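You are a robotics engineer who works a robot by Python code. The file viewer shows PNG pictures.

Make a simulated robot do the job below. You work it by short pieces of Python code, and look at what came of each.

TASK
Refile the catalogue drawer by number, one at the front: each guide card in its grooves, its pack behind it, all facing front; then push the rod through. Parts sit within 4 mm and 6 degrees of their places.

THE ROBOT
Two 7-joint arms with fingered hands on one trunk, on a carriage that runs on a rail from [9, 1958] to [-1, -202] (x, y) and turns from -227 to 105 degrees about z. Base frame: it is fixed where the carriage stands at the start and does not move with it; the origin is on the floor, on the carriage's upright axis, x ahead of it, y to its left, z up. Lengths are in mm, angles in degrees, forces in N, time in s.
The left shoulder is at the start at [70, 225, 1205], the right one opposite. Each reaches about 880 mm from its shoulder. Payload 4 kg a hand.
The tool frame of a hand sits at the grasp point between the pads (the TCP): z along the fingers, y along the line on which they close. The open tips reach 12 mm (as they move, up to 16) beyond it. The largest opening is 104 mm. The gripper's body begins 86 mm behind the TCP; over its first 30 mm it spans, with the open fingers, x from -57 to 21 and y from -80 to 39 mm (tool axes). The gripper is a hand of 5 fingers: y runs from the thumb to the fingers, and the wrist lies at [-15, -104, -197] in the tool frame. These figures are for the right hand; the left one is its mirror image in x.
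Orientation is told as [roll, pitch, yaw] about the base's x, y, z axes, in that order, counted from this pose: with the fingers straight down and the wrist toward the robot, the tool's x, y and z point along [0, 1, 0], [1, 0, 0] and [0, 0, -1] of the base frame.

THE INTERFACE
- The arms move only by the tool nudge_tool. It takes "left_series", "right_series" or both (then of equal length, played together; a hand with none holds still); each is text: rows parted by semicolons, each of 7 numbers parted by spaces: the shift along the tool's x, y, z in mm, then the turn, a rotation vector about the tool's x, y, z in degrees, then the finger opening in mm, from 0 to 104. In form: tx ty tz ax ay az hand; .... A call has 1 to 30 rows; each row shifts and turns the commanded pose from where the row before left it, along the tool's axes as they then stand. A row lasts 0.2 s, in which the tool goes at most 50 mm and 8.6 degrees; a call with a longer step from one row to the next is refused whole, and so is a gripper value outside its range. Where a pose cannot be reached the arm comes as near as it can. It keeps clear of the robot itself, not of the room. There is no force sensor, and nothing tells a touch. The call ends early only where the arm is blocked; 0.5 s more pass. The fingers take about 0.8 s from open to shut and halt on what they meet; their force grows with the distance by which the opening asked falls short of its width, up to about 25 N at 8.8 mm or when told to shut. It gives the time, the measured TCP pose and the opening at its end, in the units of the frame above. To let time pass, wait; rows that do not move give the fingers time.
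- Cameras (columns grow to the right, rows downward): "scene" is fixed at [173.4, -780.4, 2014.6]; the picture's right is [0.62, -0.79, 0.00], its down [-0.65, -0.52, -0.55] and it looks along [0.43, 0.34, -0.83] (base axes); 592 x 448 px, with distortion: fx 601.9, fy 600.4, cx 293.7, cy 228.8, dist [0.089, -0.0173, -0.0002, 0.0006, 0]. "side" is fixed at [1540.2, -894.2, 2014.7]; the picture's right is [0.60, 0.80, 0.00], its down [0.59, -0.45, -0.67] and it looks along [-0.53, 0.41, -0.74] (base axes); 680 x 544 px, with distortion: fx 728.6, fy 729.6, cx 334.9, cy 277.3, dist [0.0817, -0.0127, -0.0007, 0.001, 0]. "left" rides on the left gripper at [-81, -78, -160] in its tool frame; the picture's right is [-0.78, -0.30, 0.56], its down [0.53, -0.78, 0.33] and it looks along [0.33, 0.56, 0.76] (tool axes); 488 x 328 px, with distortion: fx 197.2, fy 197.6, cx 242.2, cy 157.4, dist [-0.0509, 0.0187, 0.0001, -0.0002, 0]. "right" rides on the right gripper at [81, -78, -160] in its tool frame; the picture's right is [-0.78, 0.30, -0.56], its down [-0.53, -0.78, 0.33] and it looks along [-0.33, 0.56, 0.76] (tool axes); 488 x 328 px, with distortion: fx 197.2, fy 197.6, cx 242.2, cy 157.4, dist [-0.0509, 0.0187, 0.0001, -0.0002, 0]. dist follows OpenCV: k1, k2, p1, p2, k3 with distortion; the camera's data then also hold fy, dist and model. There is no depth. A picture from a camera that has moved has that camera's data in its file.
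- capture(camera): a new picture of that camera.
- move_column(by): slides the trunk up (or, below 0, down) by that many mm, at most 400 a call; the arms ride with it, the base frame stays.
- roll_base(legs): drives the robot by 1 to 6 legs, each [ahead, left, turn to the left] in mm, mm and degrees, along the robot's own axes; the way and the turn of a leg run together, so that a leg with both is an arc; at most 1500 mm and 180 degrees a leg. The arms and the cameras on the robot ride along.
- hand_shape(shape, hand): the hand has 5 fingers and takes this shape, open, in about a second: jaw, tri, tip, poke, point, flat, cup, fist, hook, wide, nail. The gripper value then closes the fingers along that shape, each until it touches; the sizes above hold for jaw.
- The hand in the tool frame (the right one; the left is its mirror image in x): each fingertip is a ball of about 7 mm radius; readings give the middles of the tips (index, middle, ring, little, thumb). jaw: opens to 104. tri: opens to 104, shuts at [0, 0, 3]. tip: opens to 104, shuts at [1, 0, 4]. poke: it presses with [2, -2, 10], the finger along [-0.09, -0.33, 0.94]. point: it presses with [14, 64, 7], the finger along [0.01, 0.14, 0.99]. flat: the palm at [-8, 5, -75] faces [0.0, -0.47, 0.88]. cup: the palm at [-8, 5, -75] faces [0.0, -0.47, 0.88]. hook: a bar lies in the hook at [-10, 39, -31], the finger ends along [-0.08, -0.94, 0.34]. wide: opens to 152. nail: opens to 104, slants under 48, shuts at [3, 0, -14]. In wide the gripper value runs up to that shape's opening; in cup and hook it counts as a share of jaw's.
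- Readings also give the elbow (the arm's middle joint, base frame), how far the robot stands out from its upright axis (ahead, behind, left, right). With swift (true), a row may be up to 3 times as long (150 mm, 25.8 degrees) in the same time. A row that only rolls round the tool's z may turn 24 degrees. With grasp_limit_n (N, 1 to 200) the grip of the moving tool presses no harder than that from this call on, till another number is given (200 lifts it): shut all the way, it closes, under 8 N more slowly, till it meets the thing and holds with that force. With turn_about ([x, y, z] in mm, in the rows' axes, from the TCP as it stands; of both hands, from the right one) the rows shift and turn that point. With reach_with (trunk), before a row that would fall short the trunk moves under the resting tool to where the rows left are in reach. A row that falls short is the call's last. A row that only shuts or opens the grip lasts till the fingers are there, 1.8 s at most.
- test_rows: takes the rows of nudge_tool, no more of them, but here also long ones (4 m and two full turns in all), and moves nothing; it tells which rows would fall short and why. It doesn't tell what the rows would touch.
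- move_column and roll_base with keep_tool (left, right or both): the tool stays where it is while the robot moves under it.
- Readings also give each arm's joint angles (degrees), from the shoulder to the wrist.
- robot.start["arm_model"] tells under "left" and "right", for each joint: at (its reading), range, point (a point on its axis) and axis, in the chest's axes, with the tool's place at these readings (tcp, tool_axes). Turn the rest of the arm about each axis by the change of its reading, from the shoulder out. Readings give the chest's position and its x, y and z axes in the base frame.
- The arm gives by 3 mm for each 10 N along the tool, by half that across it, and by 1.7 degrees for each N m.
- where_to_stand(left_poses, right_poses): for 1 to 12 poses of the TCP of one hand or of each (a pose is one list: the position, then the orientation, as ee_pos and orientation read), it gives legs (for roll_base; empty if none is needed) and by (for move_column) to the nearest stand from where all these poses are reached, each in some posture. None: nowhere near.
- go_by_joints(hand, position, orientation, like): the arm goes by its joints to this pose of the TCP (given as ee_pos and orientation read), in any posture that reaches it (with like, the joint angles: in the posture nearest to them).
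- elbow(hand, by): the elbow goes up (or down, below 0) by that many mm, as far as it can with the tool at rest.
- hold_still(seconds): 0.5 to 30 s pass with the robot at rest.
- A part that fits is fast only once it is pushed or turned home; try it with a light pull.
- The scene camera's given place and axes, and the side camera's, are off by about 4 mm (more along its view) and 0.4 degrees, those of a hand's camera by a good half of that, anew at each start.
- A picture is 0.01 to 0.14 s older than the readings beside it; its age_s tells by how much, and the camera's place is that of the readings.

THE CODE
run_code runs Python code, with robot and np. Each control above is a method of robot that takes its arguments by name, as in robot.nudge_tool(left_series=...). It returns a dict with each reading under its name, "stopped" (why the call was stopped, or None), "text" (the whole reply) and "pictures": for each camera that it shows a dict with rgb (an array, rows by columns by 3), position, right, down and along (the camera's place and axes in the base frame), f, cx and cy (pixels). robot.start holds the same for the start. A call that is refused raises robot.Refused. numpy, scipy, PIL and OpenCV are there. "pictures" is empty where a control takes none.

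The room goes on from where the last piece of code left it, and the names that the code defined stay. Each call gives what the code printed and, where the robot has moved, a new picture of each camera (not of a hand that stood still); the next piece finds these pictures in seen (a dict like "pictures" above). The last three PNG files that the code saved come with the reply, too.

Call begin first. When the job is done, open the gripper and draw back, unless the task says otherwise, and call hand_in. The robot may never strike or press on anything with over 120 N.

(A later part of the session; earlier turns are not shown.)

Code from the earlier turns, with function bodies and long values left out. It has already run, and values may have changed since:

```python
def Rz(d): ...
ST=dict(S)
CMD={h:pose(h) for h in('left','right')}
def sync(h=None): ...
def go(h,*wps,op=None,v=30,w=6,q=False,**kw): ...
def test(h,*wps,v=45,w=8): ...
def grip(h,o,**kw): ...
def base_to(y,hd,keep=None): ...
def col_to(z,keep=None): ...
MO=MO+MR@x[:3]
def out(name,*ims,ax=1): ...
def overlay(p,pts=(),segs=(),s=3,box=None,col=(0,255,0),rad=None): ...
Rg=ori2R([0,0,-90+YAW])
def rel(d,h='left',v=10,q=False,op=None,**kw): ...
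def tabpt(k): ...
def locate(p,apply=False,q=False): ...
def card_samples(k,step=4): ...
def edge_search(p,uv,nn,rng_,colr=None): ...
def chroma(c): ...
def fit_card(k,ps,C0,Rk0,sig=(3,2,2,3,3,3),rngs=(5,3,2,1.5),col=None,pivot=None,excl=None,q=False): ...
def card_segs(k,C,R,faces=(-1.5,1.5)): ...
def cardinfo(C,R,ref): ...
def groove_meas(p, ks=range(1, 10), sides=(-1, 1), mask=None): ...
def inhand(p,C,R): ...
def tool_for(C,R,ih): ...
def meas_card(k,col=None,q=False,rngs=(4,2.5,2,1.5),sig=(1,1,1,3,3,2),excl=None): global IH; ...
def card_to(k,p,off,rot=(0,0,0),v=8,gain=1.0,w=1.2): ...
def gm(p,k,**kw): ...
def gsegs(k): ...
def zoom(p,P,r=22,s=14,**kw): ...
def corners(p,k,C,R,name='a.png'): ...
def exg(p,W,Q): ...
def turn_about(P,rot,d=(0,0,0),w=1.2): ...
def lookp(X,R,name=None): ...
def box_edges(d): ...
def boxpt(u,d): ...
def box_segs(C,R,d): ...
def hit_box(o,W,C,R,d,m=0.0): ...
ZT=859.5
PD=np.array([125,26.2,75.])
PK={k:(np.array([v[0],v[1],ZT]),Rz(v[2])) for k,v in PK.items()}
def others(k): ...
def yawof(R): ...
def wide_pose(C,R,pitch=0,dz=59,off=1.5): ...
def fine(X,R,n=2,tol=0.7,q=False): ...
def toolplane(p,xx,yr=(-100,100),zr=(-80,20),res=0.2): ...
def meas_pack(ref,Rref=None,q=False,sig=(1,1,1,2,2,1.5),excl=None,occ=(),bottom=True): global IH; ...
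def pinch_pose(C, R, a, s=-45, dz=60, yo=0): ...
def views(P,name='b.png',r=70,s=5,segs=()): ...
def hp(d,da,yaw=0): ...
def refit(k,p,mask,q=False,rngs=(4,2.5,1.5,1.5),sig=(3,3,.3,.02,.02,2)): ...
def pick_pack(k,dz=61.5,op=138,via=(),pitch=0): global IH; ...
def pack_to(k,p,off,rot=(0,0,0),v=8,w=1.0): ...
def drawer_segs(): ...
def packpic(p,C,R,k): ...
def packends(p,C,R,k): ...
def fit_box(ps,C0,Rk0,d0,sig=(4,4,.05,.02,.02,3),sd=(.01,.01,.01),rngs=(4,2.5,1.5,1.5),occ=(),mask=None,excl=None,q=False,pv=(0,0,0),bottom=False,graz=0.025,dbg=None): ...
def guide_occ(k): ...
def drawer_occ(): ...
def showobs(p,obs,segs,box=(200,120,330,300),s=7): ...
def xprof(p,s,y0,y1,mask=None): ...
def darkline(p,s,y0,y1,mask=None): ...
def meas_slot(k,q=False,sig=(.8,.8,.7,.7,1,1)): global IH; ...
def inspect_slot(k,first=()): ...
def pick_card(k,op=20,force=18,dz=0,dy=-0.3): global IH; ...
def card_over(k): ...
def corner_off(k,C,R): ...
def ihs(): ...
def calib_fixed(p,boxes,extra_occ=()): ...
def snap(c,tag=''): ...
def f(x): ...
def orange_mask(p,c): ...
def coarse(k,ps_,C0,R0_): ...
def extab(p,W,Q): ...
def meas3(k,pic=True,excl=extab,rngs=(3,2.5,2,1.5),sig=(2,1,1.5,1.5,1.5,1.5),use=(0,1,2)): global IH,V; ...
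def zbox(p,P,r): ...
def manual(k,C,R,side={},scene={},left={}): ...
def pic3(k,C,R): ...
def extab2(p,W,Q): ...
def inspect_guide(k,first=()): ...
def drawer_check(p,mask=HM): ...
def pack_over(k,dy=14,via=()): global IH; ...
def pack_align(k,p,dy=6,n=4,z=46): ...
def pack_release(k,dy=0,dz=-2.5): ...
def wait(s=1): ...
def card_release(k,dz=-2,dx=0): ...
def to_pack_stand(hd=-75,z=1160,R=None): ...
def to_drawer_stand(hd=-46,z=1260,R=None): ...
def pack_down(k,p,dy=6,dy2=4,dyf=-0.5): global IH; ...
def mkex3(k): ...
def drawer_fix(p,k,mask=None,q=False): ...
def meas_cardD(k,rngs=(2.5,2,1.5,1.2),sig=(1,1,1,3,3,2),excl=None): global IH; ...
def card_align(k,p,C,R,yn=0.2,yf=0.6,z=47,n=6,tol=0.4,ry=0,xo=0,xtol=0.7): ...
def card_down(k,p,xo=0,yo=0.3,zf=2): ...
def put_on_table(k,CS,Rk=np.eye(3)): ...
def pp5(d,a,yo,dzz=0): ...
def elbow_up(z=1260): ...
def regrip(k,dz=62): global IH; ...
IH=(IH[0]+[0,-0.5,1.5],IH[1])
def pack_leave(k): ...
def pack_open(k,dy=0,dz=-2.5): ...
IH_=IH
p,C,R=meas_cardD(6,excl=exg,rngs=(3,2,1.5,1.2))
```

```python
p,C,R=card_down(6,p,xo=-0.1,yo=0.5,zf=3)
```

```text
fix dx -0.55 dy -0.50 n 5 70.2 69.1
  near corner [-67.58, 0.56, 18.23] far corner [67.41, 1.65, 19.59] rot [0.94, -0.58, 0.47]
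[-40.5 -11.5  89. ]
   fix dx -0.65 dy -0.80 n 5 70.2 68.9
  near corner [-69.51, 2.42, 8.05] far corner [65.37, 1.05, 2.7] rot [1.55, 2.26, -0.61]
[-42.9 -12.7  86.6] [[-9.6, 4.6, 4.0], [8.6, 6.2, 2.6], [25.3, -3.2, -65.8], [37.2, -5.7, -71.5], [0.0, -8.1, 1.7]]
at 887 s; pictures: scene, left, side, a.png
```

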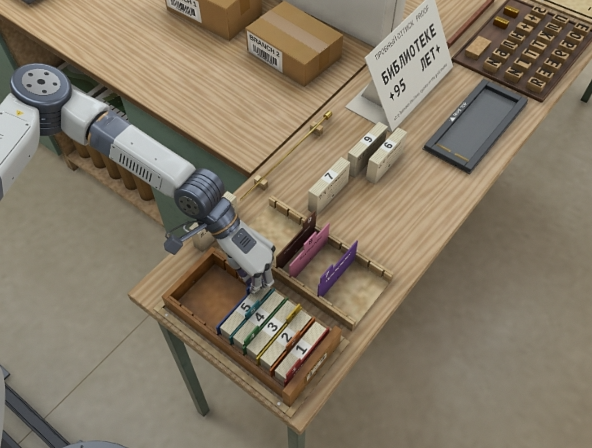

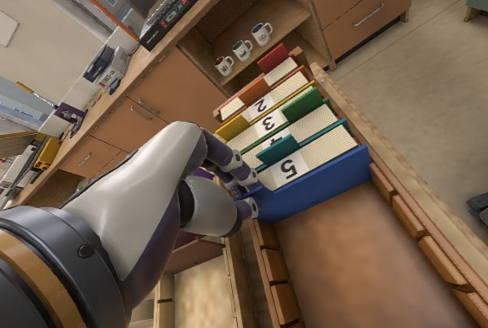

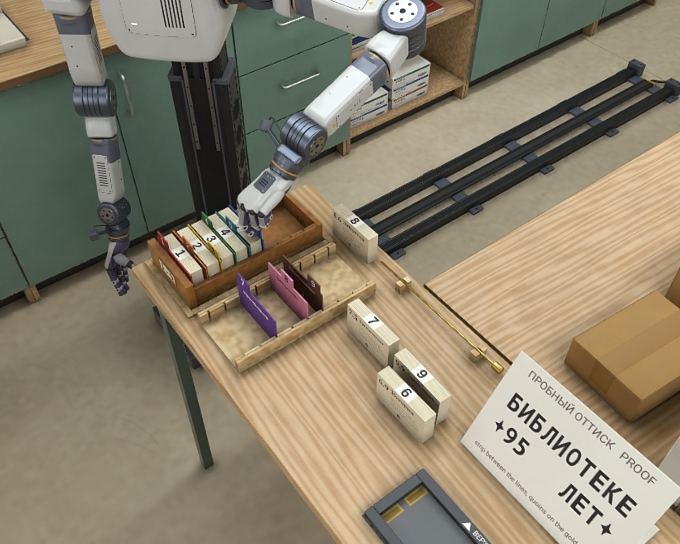

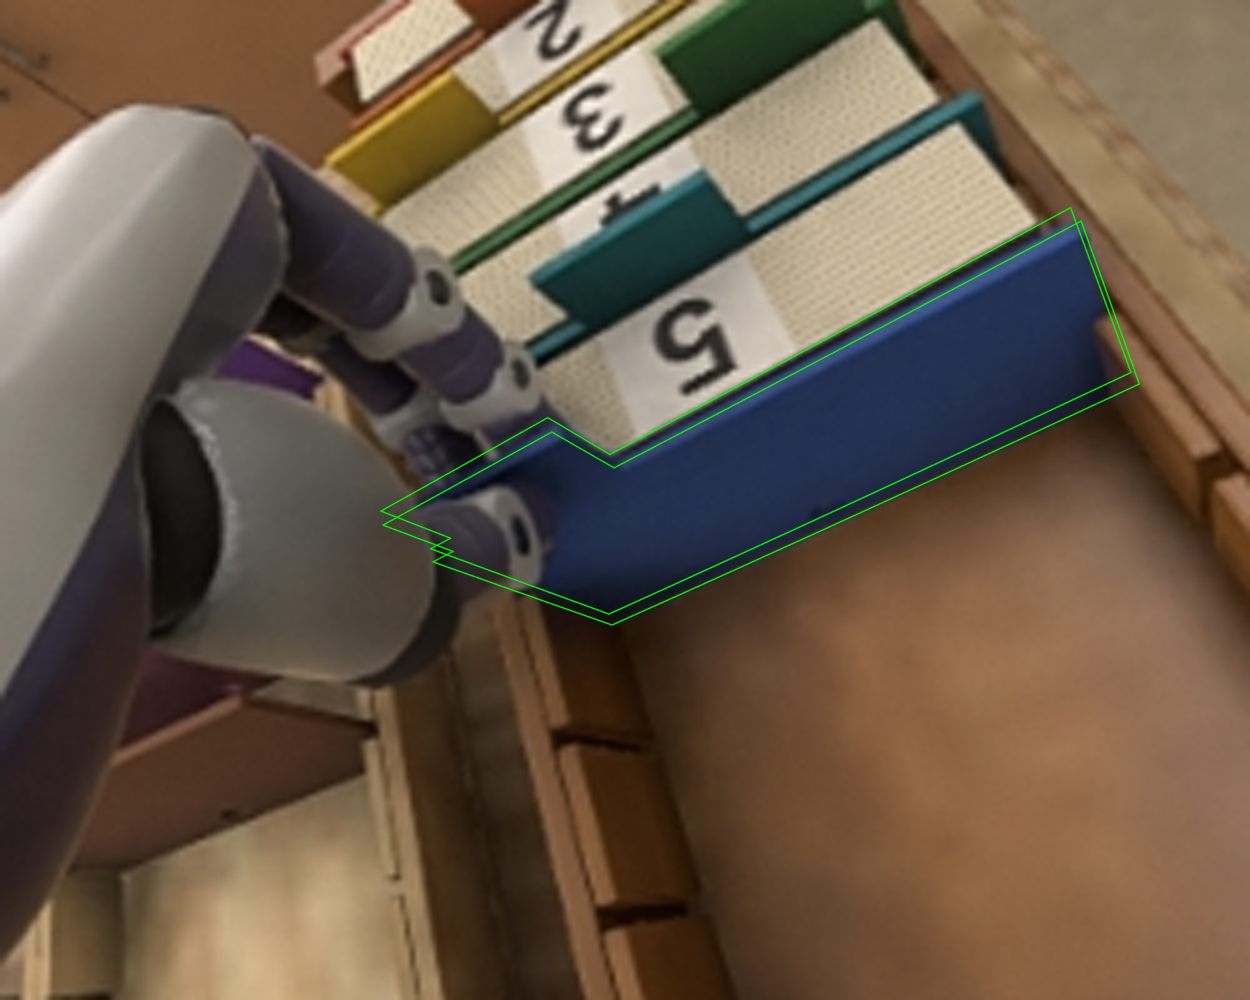

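```python
p=card_release(6,-1.8,0);drawer_check(p)
```

```text
opening 18.0
opening 20.8
  loc n=187 near=38 TCP [590.67, -312.08, 1021.75] reading [589.7, -312.7, 1021.8] drot [0.0, 0.01, -0.01] sig [0.16, 0.14, 0.31, 0.02, 0.02, 0.01]
centre [ 523.7 -364.   864.5]
dark [[70.6, 70.5, 70.1], [67.9, 69.2, 69.1]]
{(-1, 7): -0.75, (-1, 8): -0.35, (-1, 9): -0.25, (1, 7): -0.75, (1, 8): -0.6, (1, 9): -0.45}
at 895 s; pictures: scene, left, side, a.png
```

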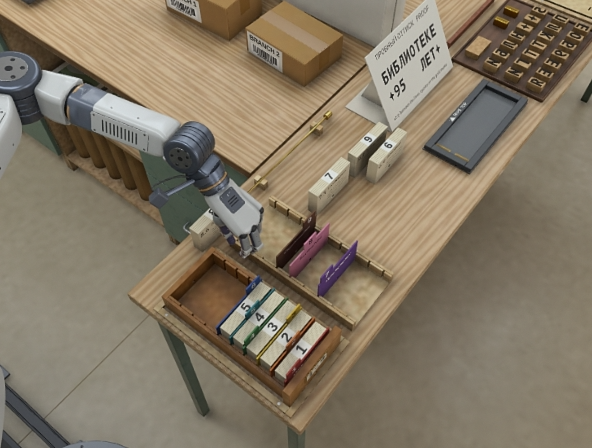

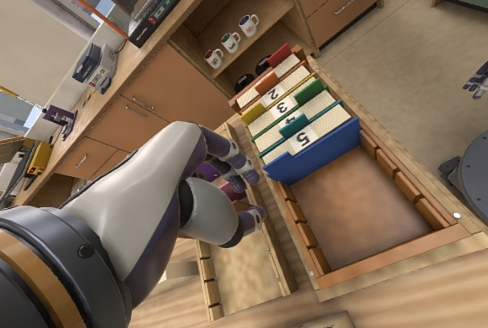

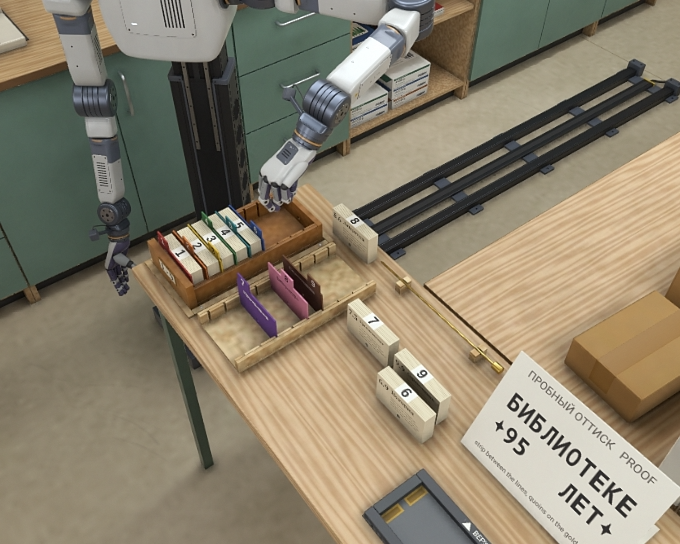

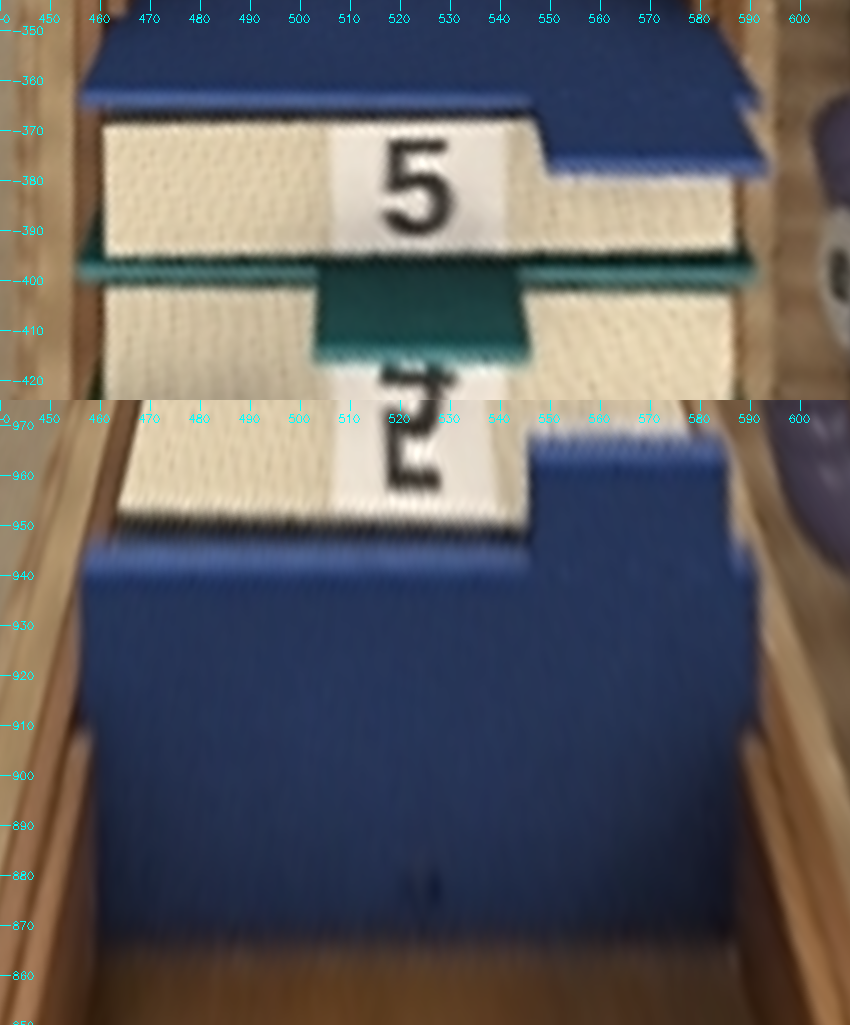

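```python
C6,Rk6=PK[6]
def pp6(d,a,yo,dy=0,dzz=0): return pinch_pose(C6+[-d,dy-2,dzz],Rk6,a,s=-50,dz=66,yo=yo)
X6,R6=pp6(0,35,15);W=X6+R6@np.array([15,-104,-197]);print(X6,W,np.hypot(W[0],W[1]+201)-236,X6+R6@MO)
grip('left',40);sync('left')
go('left',([700,-370,1050],Rg),([880,-400,1030],R6),v=22,w=7,q=True)
base_to(-201,-79,keep='left');col_to(1115,keep='left')
r=test('left',(X6+[-30,0,50],R6),(X6+[-10,0,24],R6),(X6,R6))
if 'every row' in r['text']:
    go('left',(X6+[-30,0,50],R6,15),(X6+[-10,0,24],R6,8));wait(1)
    p=snap('left');locate(p,True);sg=box_segs(*PK[6],PD)+box_segs(*PK[9],PD)
    out('a.png',overlay(p,segs=sg,s=4,box=(170,100,400,300)));views(C6+[-50,20,80],r=45,s=8,segs=sg)
```

```text
[1001.5 -374.2  925.5] [ 877.  -300.4 1095.5] 646.6255526787993 [ 832.9 -343.6 1010.2]
opening 39.7
[]
left t=905 [ 879.8 -398.4 1028.3] [ 35.1  -0.2 -74.8] open 40.1 q [  94.  106. -104.   79.   70.  -34.  -22.] elb [ 547.  -87. 1249.] base [-3.2, -202.1, -78.6] chest z 1260.9
left t=907 [ 880.1 -400.1 1026.9] [ 35.1  -0.2 -74.8] open 40.1 q [100. 104. -81.  78.  71. -59. -33.] elb [ 549.  -94. 1106.] base [-3.2, -202.1, -78.6] chest z 1115.5
every row is in reach
left fingertips at the last pose, as now bent (base frame): [[1003.0, -401.0, 919.0], [1016.0, -397.0, 929.0], [987.0, -370.0, 988.0], [993.0, -367.0, 1000.0], [995.0, -346.0, 925.0]]
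left t=911 [ 990.8 -374.3  951.1] [ 35.1  -0.2 -74.8] open 40.1 q [ 95.  91. -93.  38. 100. -43. -66.] elb [ 571. -175. 1115.] base [-3.2, -202.1, -78.6] chest z 1115.8
   err [-0.7 -0.1  1.6] [-0.2 -0.2 -0.1]
  loc n=51 near=0 TCP [991.1, -375.76, 950.92] reading [990.8, -374.1, 951.0] drot [-0.03, -0.01, -0.02] sig [0.62, 0.33, 0.55, 0.05, 0.07, 0.03]
at 912 s; pictures: scene, right, left, side, a.png, b.png
```

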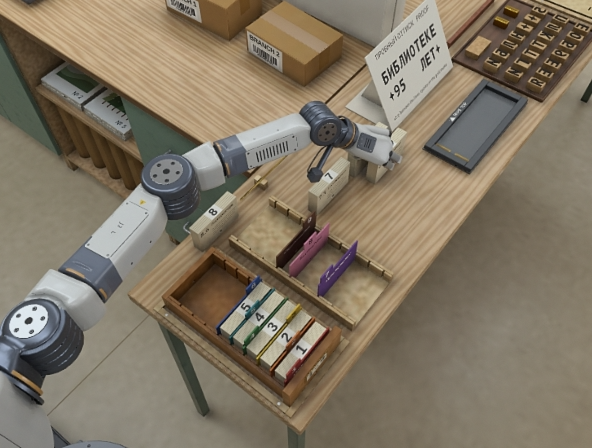

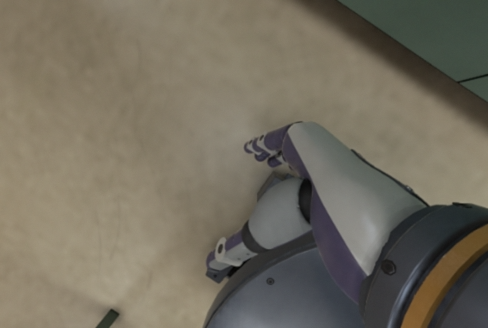

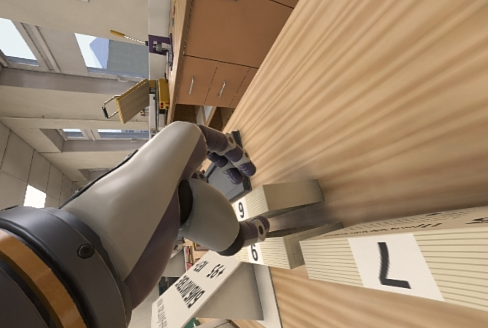

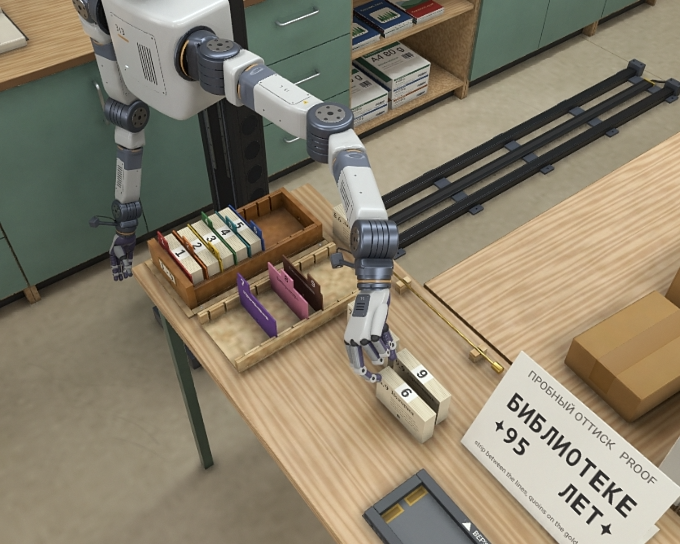

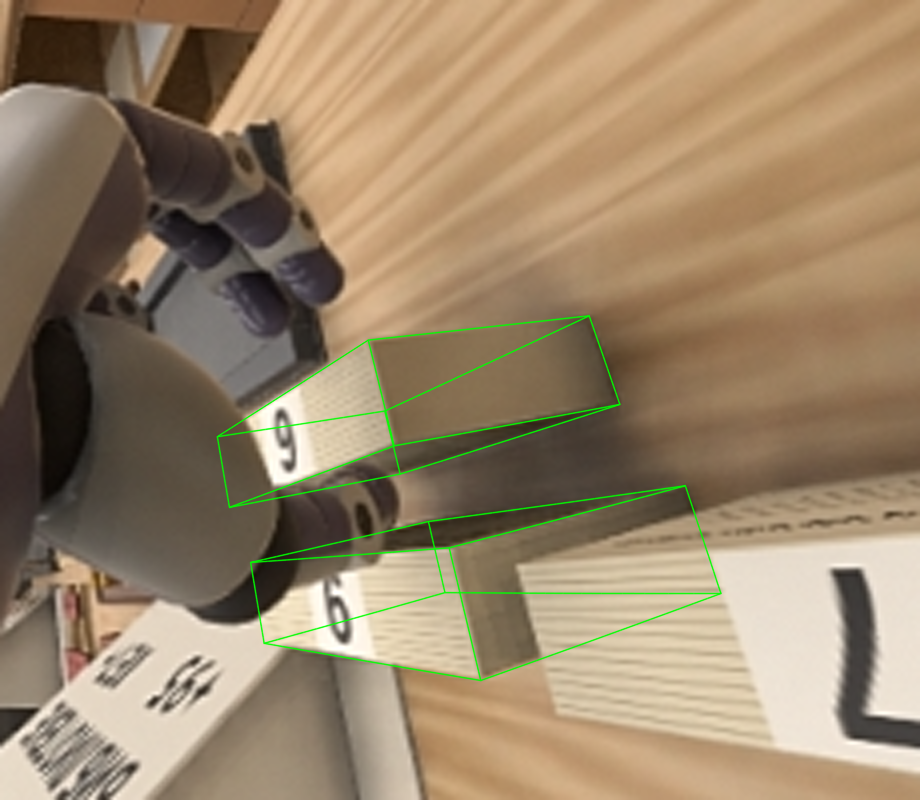

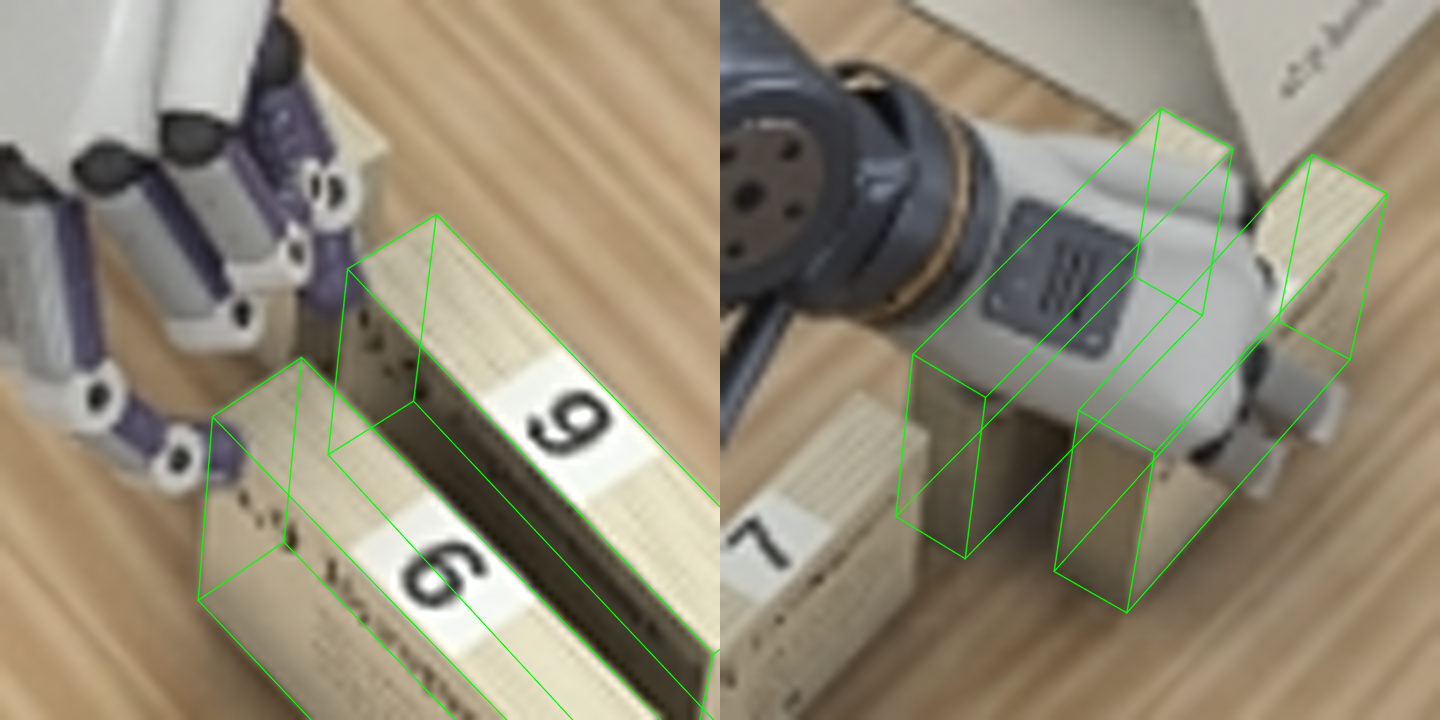

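```python
CMD['left']=(p['X'],p['R']);go('left',(X6+[0,-0.8,0],R6),v=4);wait(0.8)
p=snap('left');locate(p,True)
out('a.png',overlay(p,segs=sg,s=4,box=(170,100,400,300)));views(C6+[-50,20,80],r=45,s=8,segs=sg)
```

```text
left t=914 [1001.1 -373.4  926.1] [ 35.1   0.2 -74.6] open 40.1 q [ 89.  87. -96.  30. 113. -40. -73.] elb [ 572. -198. 1111.] base [-3.2, -202.1, -78.6] chest z 1115.8
   err [-0.4  1.6  0.6] [ 0.2 -0.   0.1]
  loc n=44 near=0 TCP [1001.33, -374.7, 926.15] reading [1001.0, -373.4, 926.3] drot [-0.19, 0.27, -0.11] sig [0.58, 0.26, 0.58, 0.05, 0.07, 0.02]
at 914 s; pictures: scene, left, side, a.png, b.png
```

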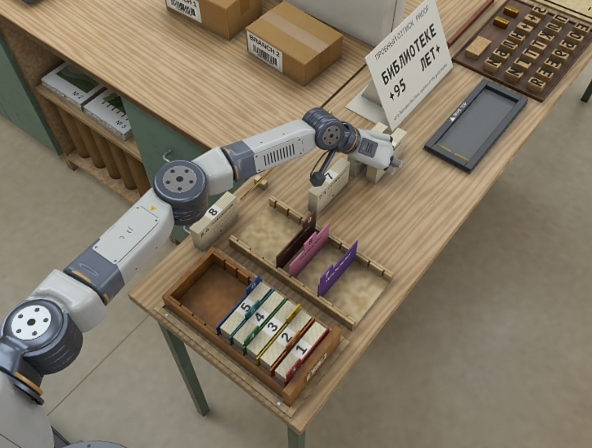

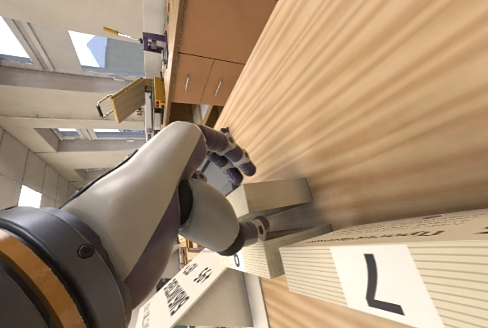

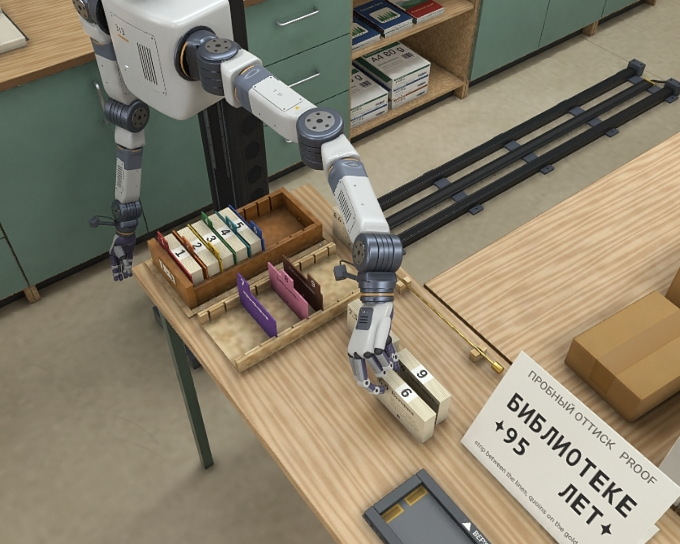

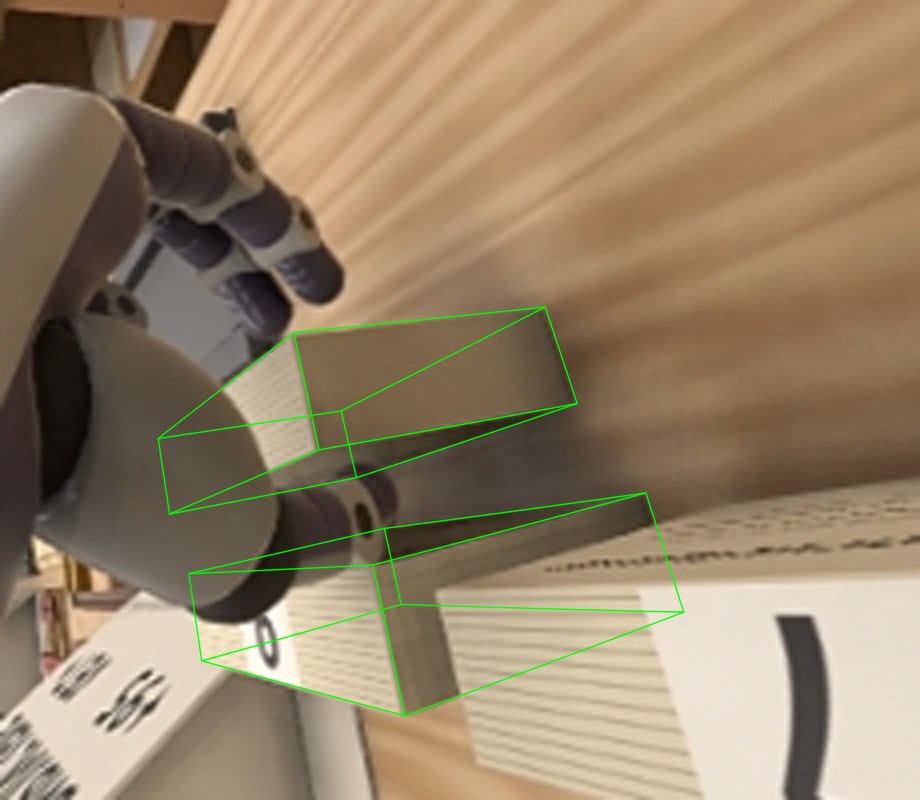

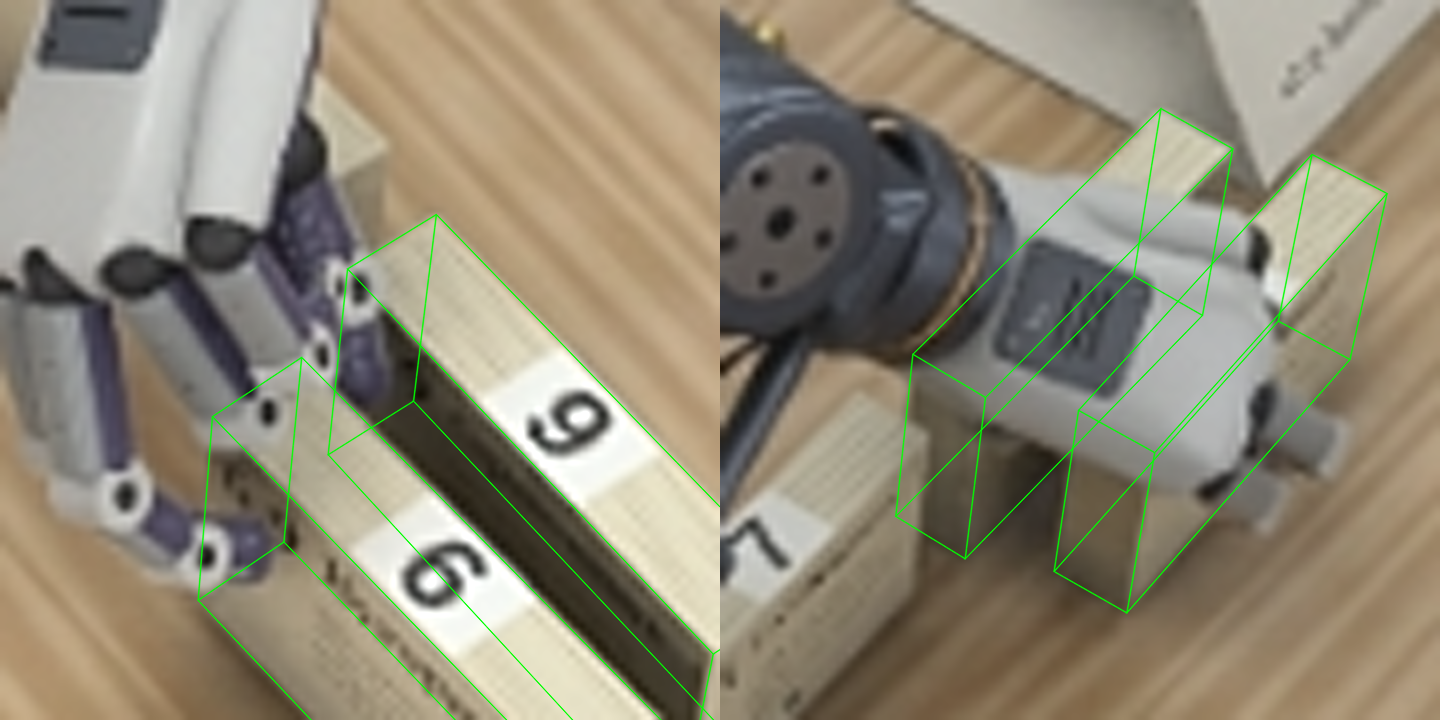

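```python
grip('left',28,grasp_limit_n=22);wait(0.5);grip('left',10);wait(0.6);print(ST['left_fingertips'])
views(C6+[-30,20,60],r=50,s=7,segs=sg,name='a.png')
for d,a,yo,dy in [(30,34,13,-3),(60,33,11,-7),(135,30,10,-16)]:
    X,R=pp6(d,a,yo,dy);print(d,X+R@MO)
r=go('left',pp6(30,34,13,-3,0.5),pp6(60,33,11,-7,0.5),v=6,w=1.5);wait(0.6)
views(C6+[-70,0,60],r=60,s=6,segs=box_segs(*PK[9],PD));print(ST['left_fingertips'])
```

```text
opening 28.2
opening 23.0
[[-8.1, 17.9, 2.8], [9.7, 19.7, 2.9], [25.8, -4.9, -64.6], [37.0, -4.6, -70.1], [-0.1, -16.9, 1.0]]
30 [ 805.6 -340.4 1012.9]
60 [ 778.5 -338.3 1015.5]
135 [ 709.1 -343.6 1023.3]
left t=920 [ 941.6 -380.2  926.7] [ 33.    0.4 -78.8] open 21.9 q [ 89. 100. -92.  57.  99. -40. -57.] elb [ 558. -122. 1114.] base [-3.2, -202.1, -78.6] chest z 1115.8
   err [0.1 1.  0.7] [ 0.4  0.1 -0.1]
[[-7.6, 16.7, 3.8], [8.5, 18.6, 2.4], [25.8, -4.9, -64.6], [37.0, -4.6, -70.1], [-0.1, -16.9, 1.0]]
at 921 s; pictures: scene, left, side, a.png, b.png
```

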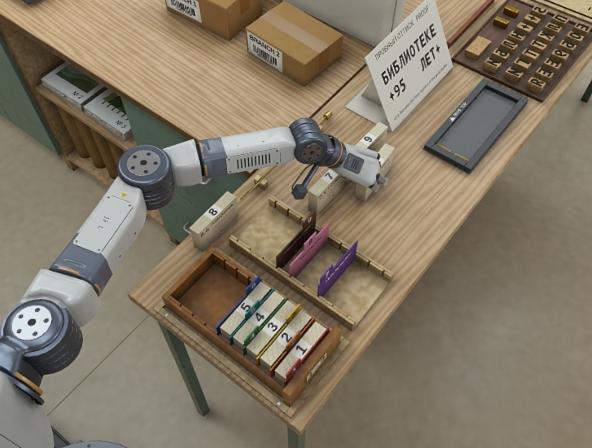

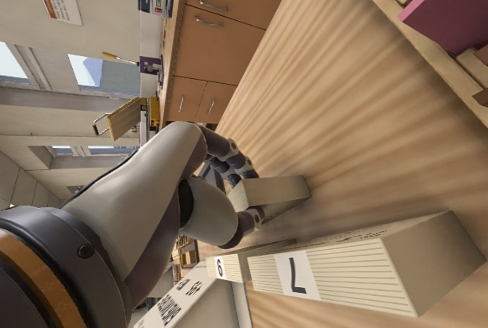

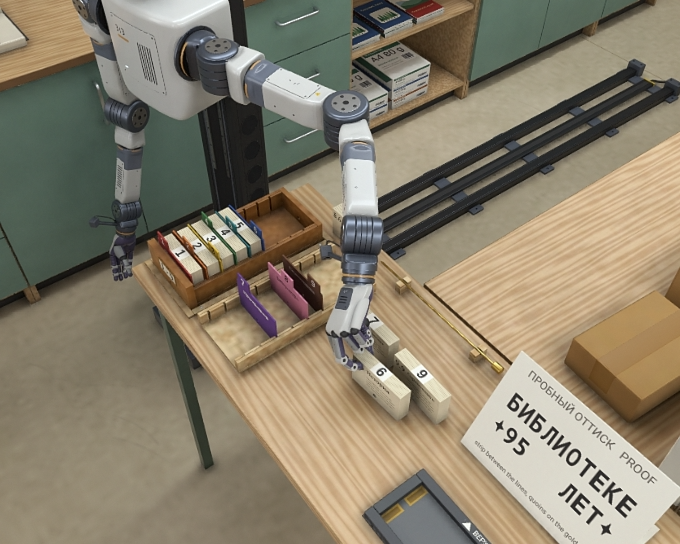

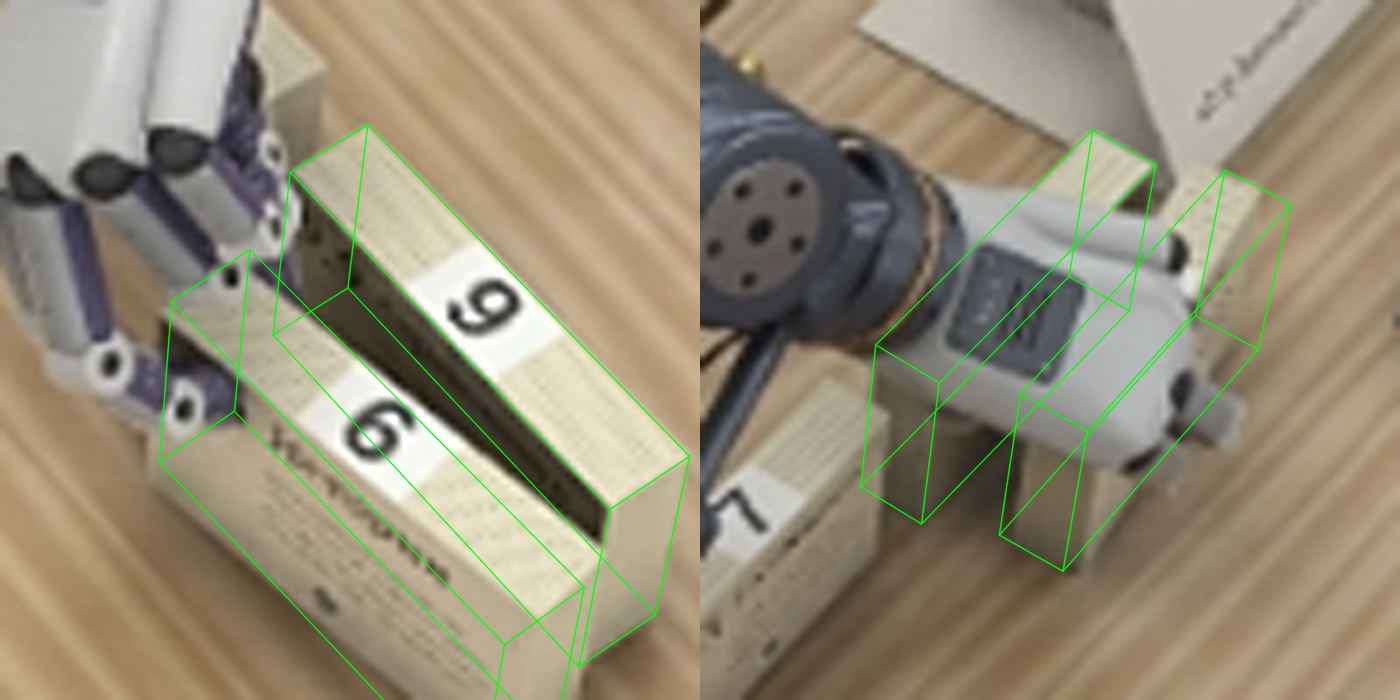

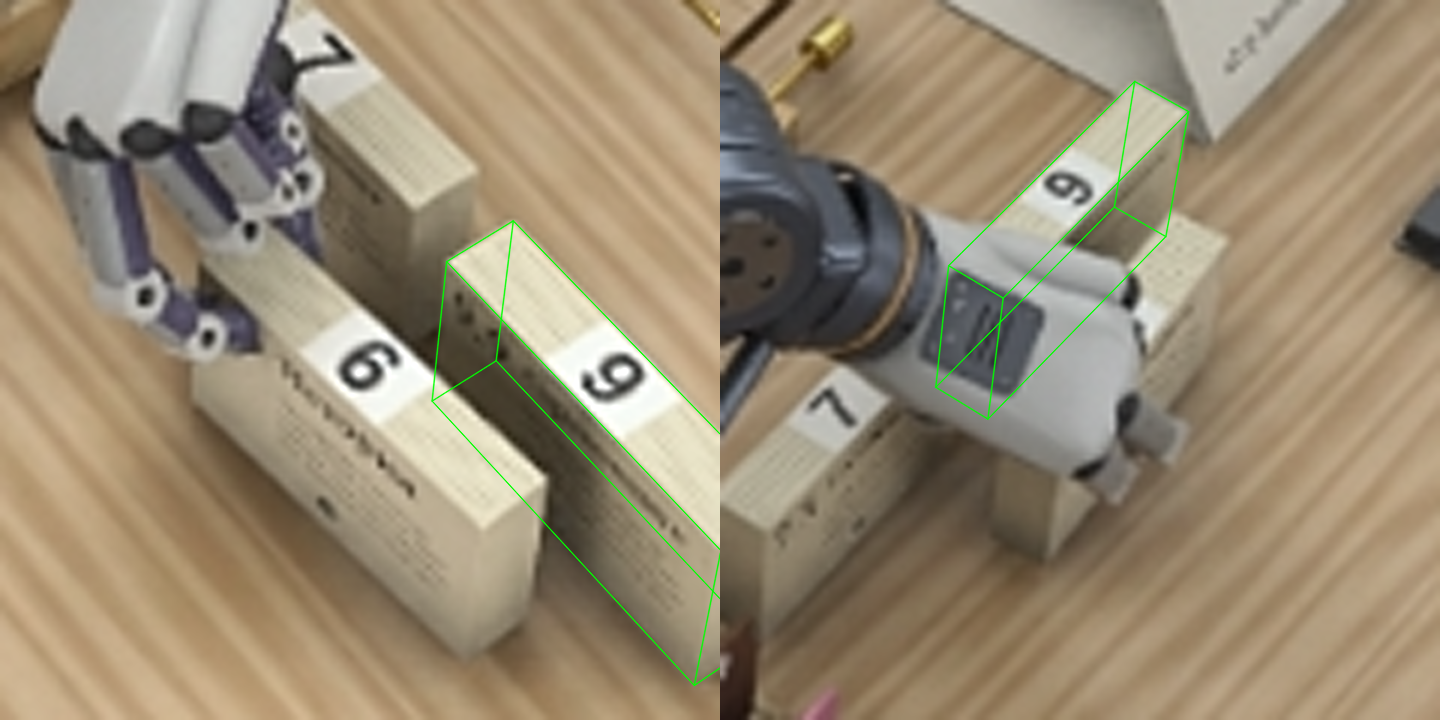

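```python
r=go('left',pp6(100,31.5,10,-14,0.7),pp6(142,30,9,-21,0.7),v=6,w=1.5);wait(0.6)
grip('left',28);wait(0.6);grip('left',44);wait(0.6)
rel([-4,0,14],v=4,q=True);rel([0,0,30],v=10);wait(0.8)
V=[snap('side'),snap('scene')]
C,R,d=fit_box([V[0]],C6+[-142,-20,0],Rz(4),PD,sig=(4,4,.3,.02,.02,4),rngs=(4,2.5,1.5,1.2));PK[6]=(np.r_[C[:2],ZT],Rz(yawof(R)))
views(PK[6][0]+[0,0,50],r=60,s=6,segs=box_segs(*PK[6],PD))
```

```text
left t=924 [ 859.9 -394.   925.3] [ 30.3   0.3 -80.7] open 22.0 q [ 89. 109. -91.  81.  87. -42. -39.] elb [ 537.  -72. 1117.] base [-3.2, -202.1, -78.6] chest z 1115.7
   err [ 0.4  1.2 -0.9] [ 0.3 -0.2  0. ]
opening 28.2
opening 43.8
left t=930 [ 855.3 -393.9  970.5] [ 30.3   0.3 -80.8] open 43.8 q [ 89. 109. -83.  81.  86. -50. -39.] elb [ 538.  -71. 1120.] base [-3.2, -202.1, -78.6] chest z 1115.7
   err [-0.2  1.3  0.3] [ 0.3 -0.2 -0.1]
  box [ 909.  -393.7  859.5] rot [-0.0, 0.0, 1.24] sd [0.2, 0.16, 0.3, 0.02, 0.02, 0.09] n [134] med [0.1]
at 931 s; pictures: scene, left, side, b.png
```

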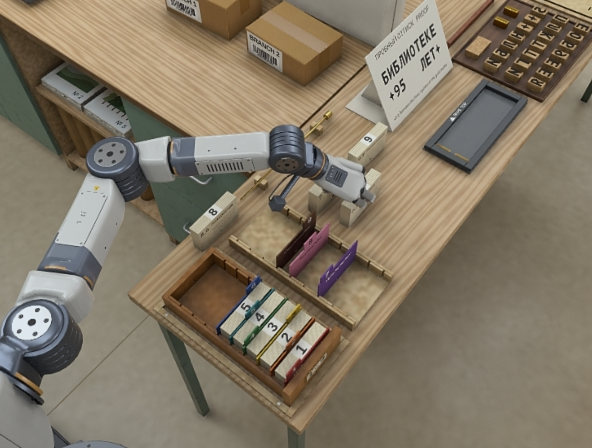

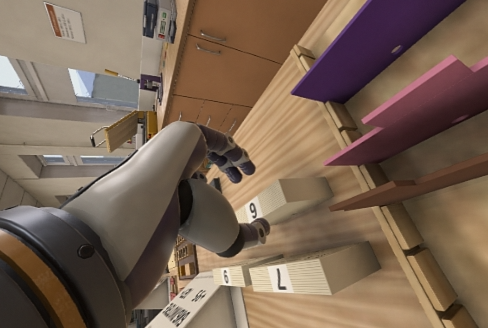

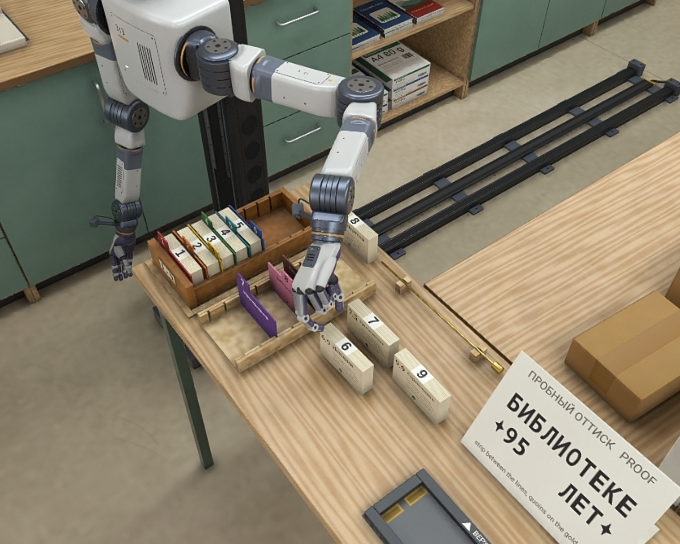

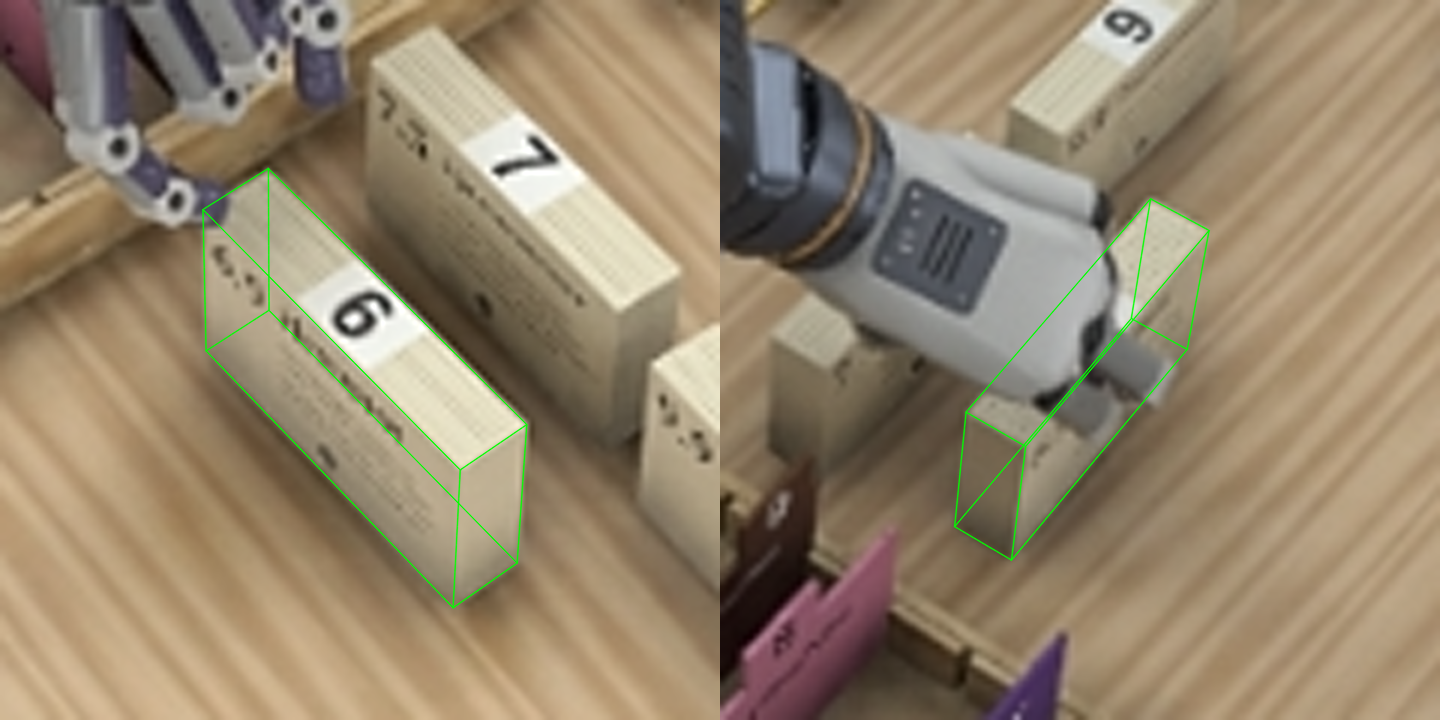

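```python
rel([0,0,60],v=15,q=True);col_to(1160,keep='left')
X,R=wide_pose(*PK[6],dz=61.5);sync('left')
wps=[([880,-394,1040],R)]
r=test('left',*wps,(np.r_[X[:2],1020],R),(X,R))
if 'every row' in r['text']:
    go('left',*wps,v=20,w=7)
    p,C,R=pick_pack(6,via=[(np.r_[X[:2],1030],R)])
```

```text
left t=934 [ 854.2 -395.4 1029.1] [ 30.3   0.3 -80.8] open 43.8 q [ 91. 109. -82.  81.  84. -53. -39.] elb [ 535.  -71. 1162.] base [-3.2, -202.1, -78.6] chest z 1157.8
every row is in reach
left fingertips at the last pose, as now bent (base frame): [[937.0, -402.0, 918.0], [937.0, -384.0, 918.0], [901.0, -369.0, 978.0], [899.0, -357.0, 984.0], [878.0, -394.0, 919.0]]
left t=937 [ 878.6 -393.4 1042.2] [0.  0.5 1.6] open 43.8 q [ 87.  95. -72.  68.  56. -81.  52.] elb [ 564. -149. 1166.] base [-3.2, -202.0, -78.6] chest z 1158.3
   err [-1.4  0.6  2.2] [-0.   0.5  0.4]
wide 150.0 [[-5.8, 81.5, -14.3], [11.3, 81.6, -11.5], [28.0, 73.2, -11.5], [47.0, 69.0, -28.1], [0.3, -81.8, -13.5]]
opening 140.0
  approach err [-2.5 -0.  -0.5] [0.3 0.1 0.3]
  approach err [-0.1 -0.6  0.3] [-0.1 -0.2 -0.1]
opening 121.2
  loc n=74 near=0 TCP [910.55, -396.48, 936.91] reading [911.2, -397.4, 937.2] drot [-0.06, -0.02, 0.01] sig [0.44, 0.36, 0.55, 0.03, 0.05, 0.04]
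  box [ 910.  -393.7  873.3] rot [1.06, 0.4, 1.25] sd [0.09, 0.1, 0.2, 0.07, 0.13, 0.07] n [124] med [0.15]
  pack off [1.19, -0.39, 13.83] rot [1.06, 0.39, 0.3] IH [ 2.9 -0.7 63.6] open 117.6
[[-5.7, 68.8, -1.3], [10.5, 66.3, 0.2], [28.5, 59.8, 0.3], [42.8, 57.2, -19.4], [-0.5, -68.8, -2.8]]
left t=948 [ 911.2 -397.4  937.2] [-0.1 -0.2  0.9] open 117.6 q [ 75.  92. -81.  59.  63. -61.  56.] elb [ 567. -166. 1161.] base [-3.2, -202.1, -78.6] chest z 1158.3
at 948 s; pictures: scene, right, left, side, a.png
```

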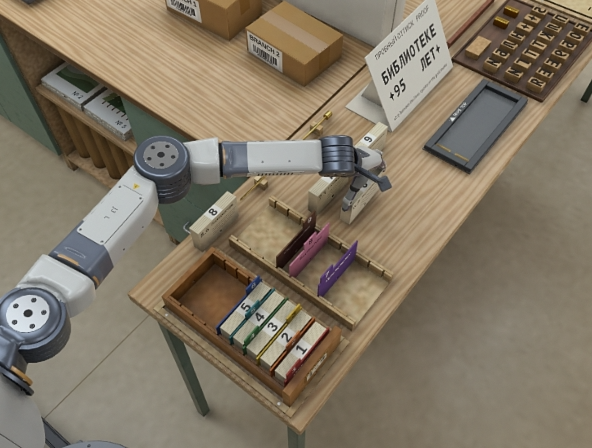

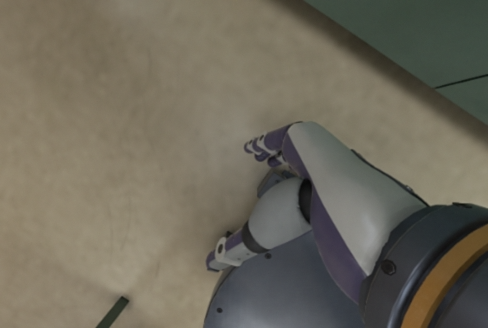

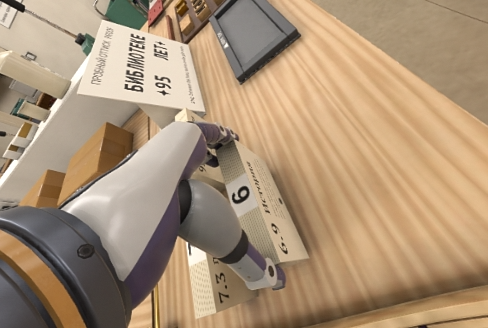

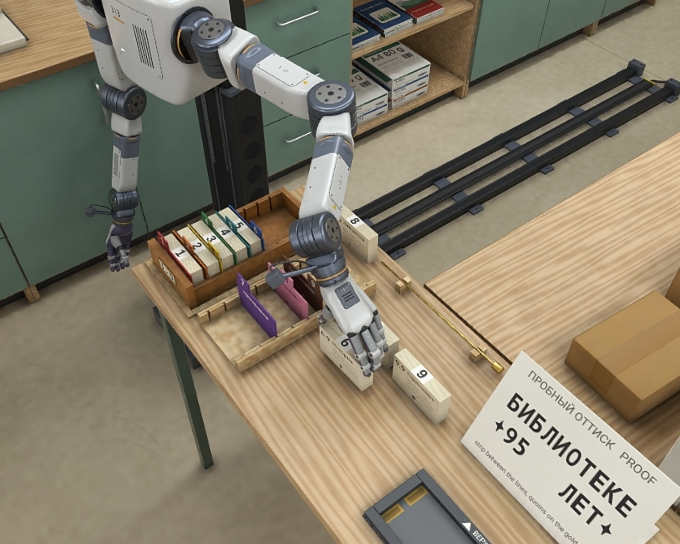

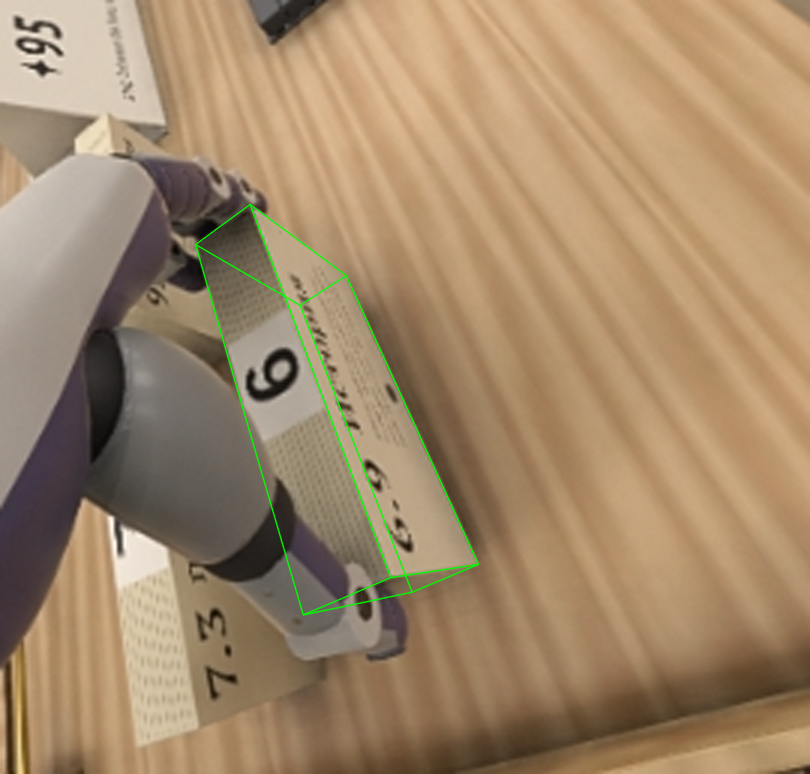

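```python
to_drawer_stand(-40,1280);elbow_up(1280)
p,C,R=pack_over(6)
p,C,R=pack_align(6,p)
out('a.png',showobs(p,p['obs'],box_segs(C,R,PD),box=(190,110,340,310),s=5))
```

```text
left t=954 [ 789.9 -399.1 1053.9] [ 0.1  0.1 -0.5] open 118.7 q [ 86. 105. -92.  94.  55. -72.  75.] elb [ 549.  -94. 1284.] base [-3.2, -202.1, -78.6] chest z 1281.4
[]
left t=959 [ 787.4 -409.1 1054.8] [ 0.   0.1 -1.2] open 118.4 q [ 87.  39. -90.  65.  54. -74.  72.] elb [ 540. -106. 1267.] base [0.2, -197.9, -41.1] chest z 1281.6
  TCP [ 525.5 -332.7  981.1] dl [70.1, 69.8, 70.3] pack off [-0.4 16.3 52.8] rot [0.  0.5 0.4] IH [ 3.5 -2.7 63.8] open 118.3 n 120
left t=965 [ 525.2 -332.9  981.2] [-1.3 -0.6 -0.4] open 118.3 q [ 78.  54. -96. 125.  40. -96. 115.] elb [ 533.  -19. 1231.] base [0.2, -197.9, -41.1] chest z 1281.3
  TCP [ 525.3 -344.6  975.7] dl [70.2, 69.9, 70.2] pack off [ 0.1  3.8 47.1] rot [-0.5 -0.2 -0. ] IH [ 2.8 -2.6 64. ] open 118.3 n 77
at 967 s; pictures: scene, right, left, side, a.png
```

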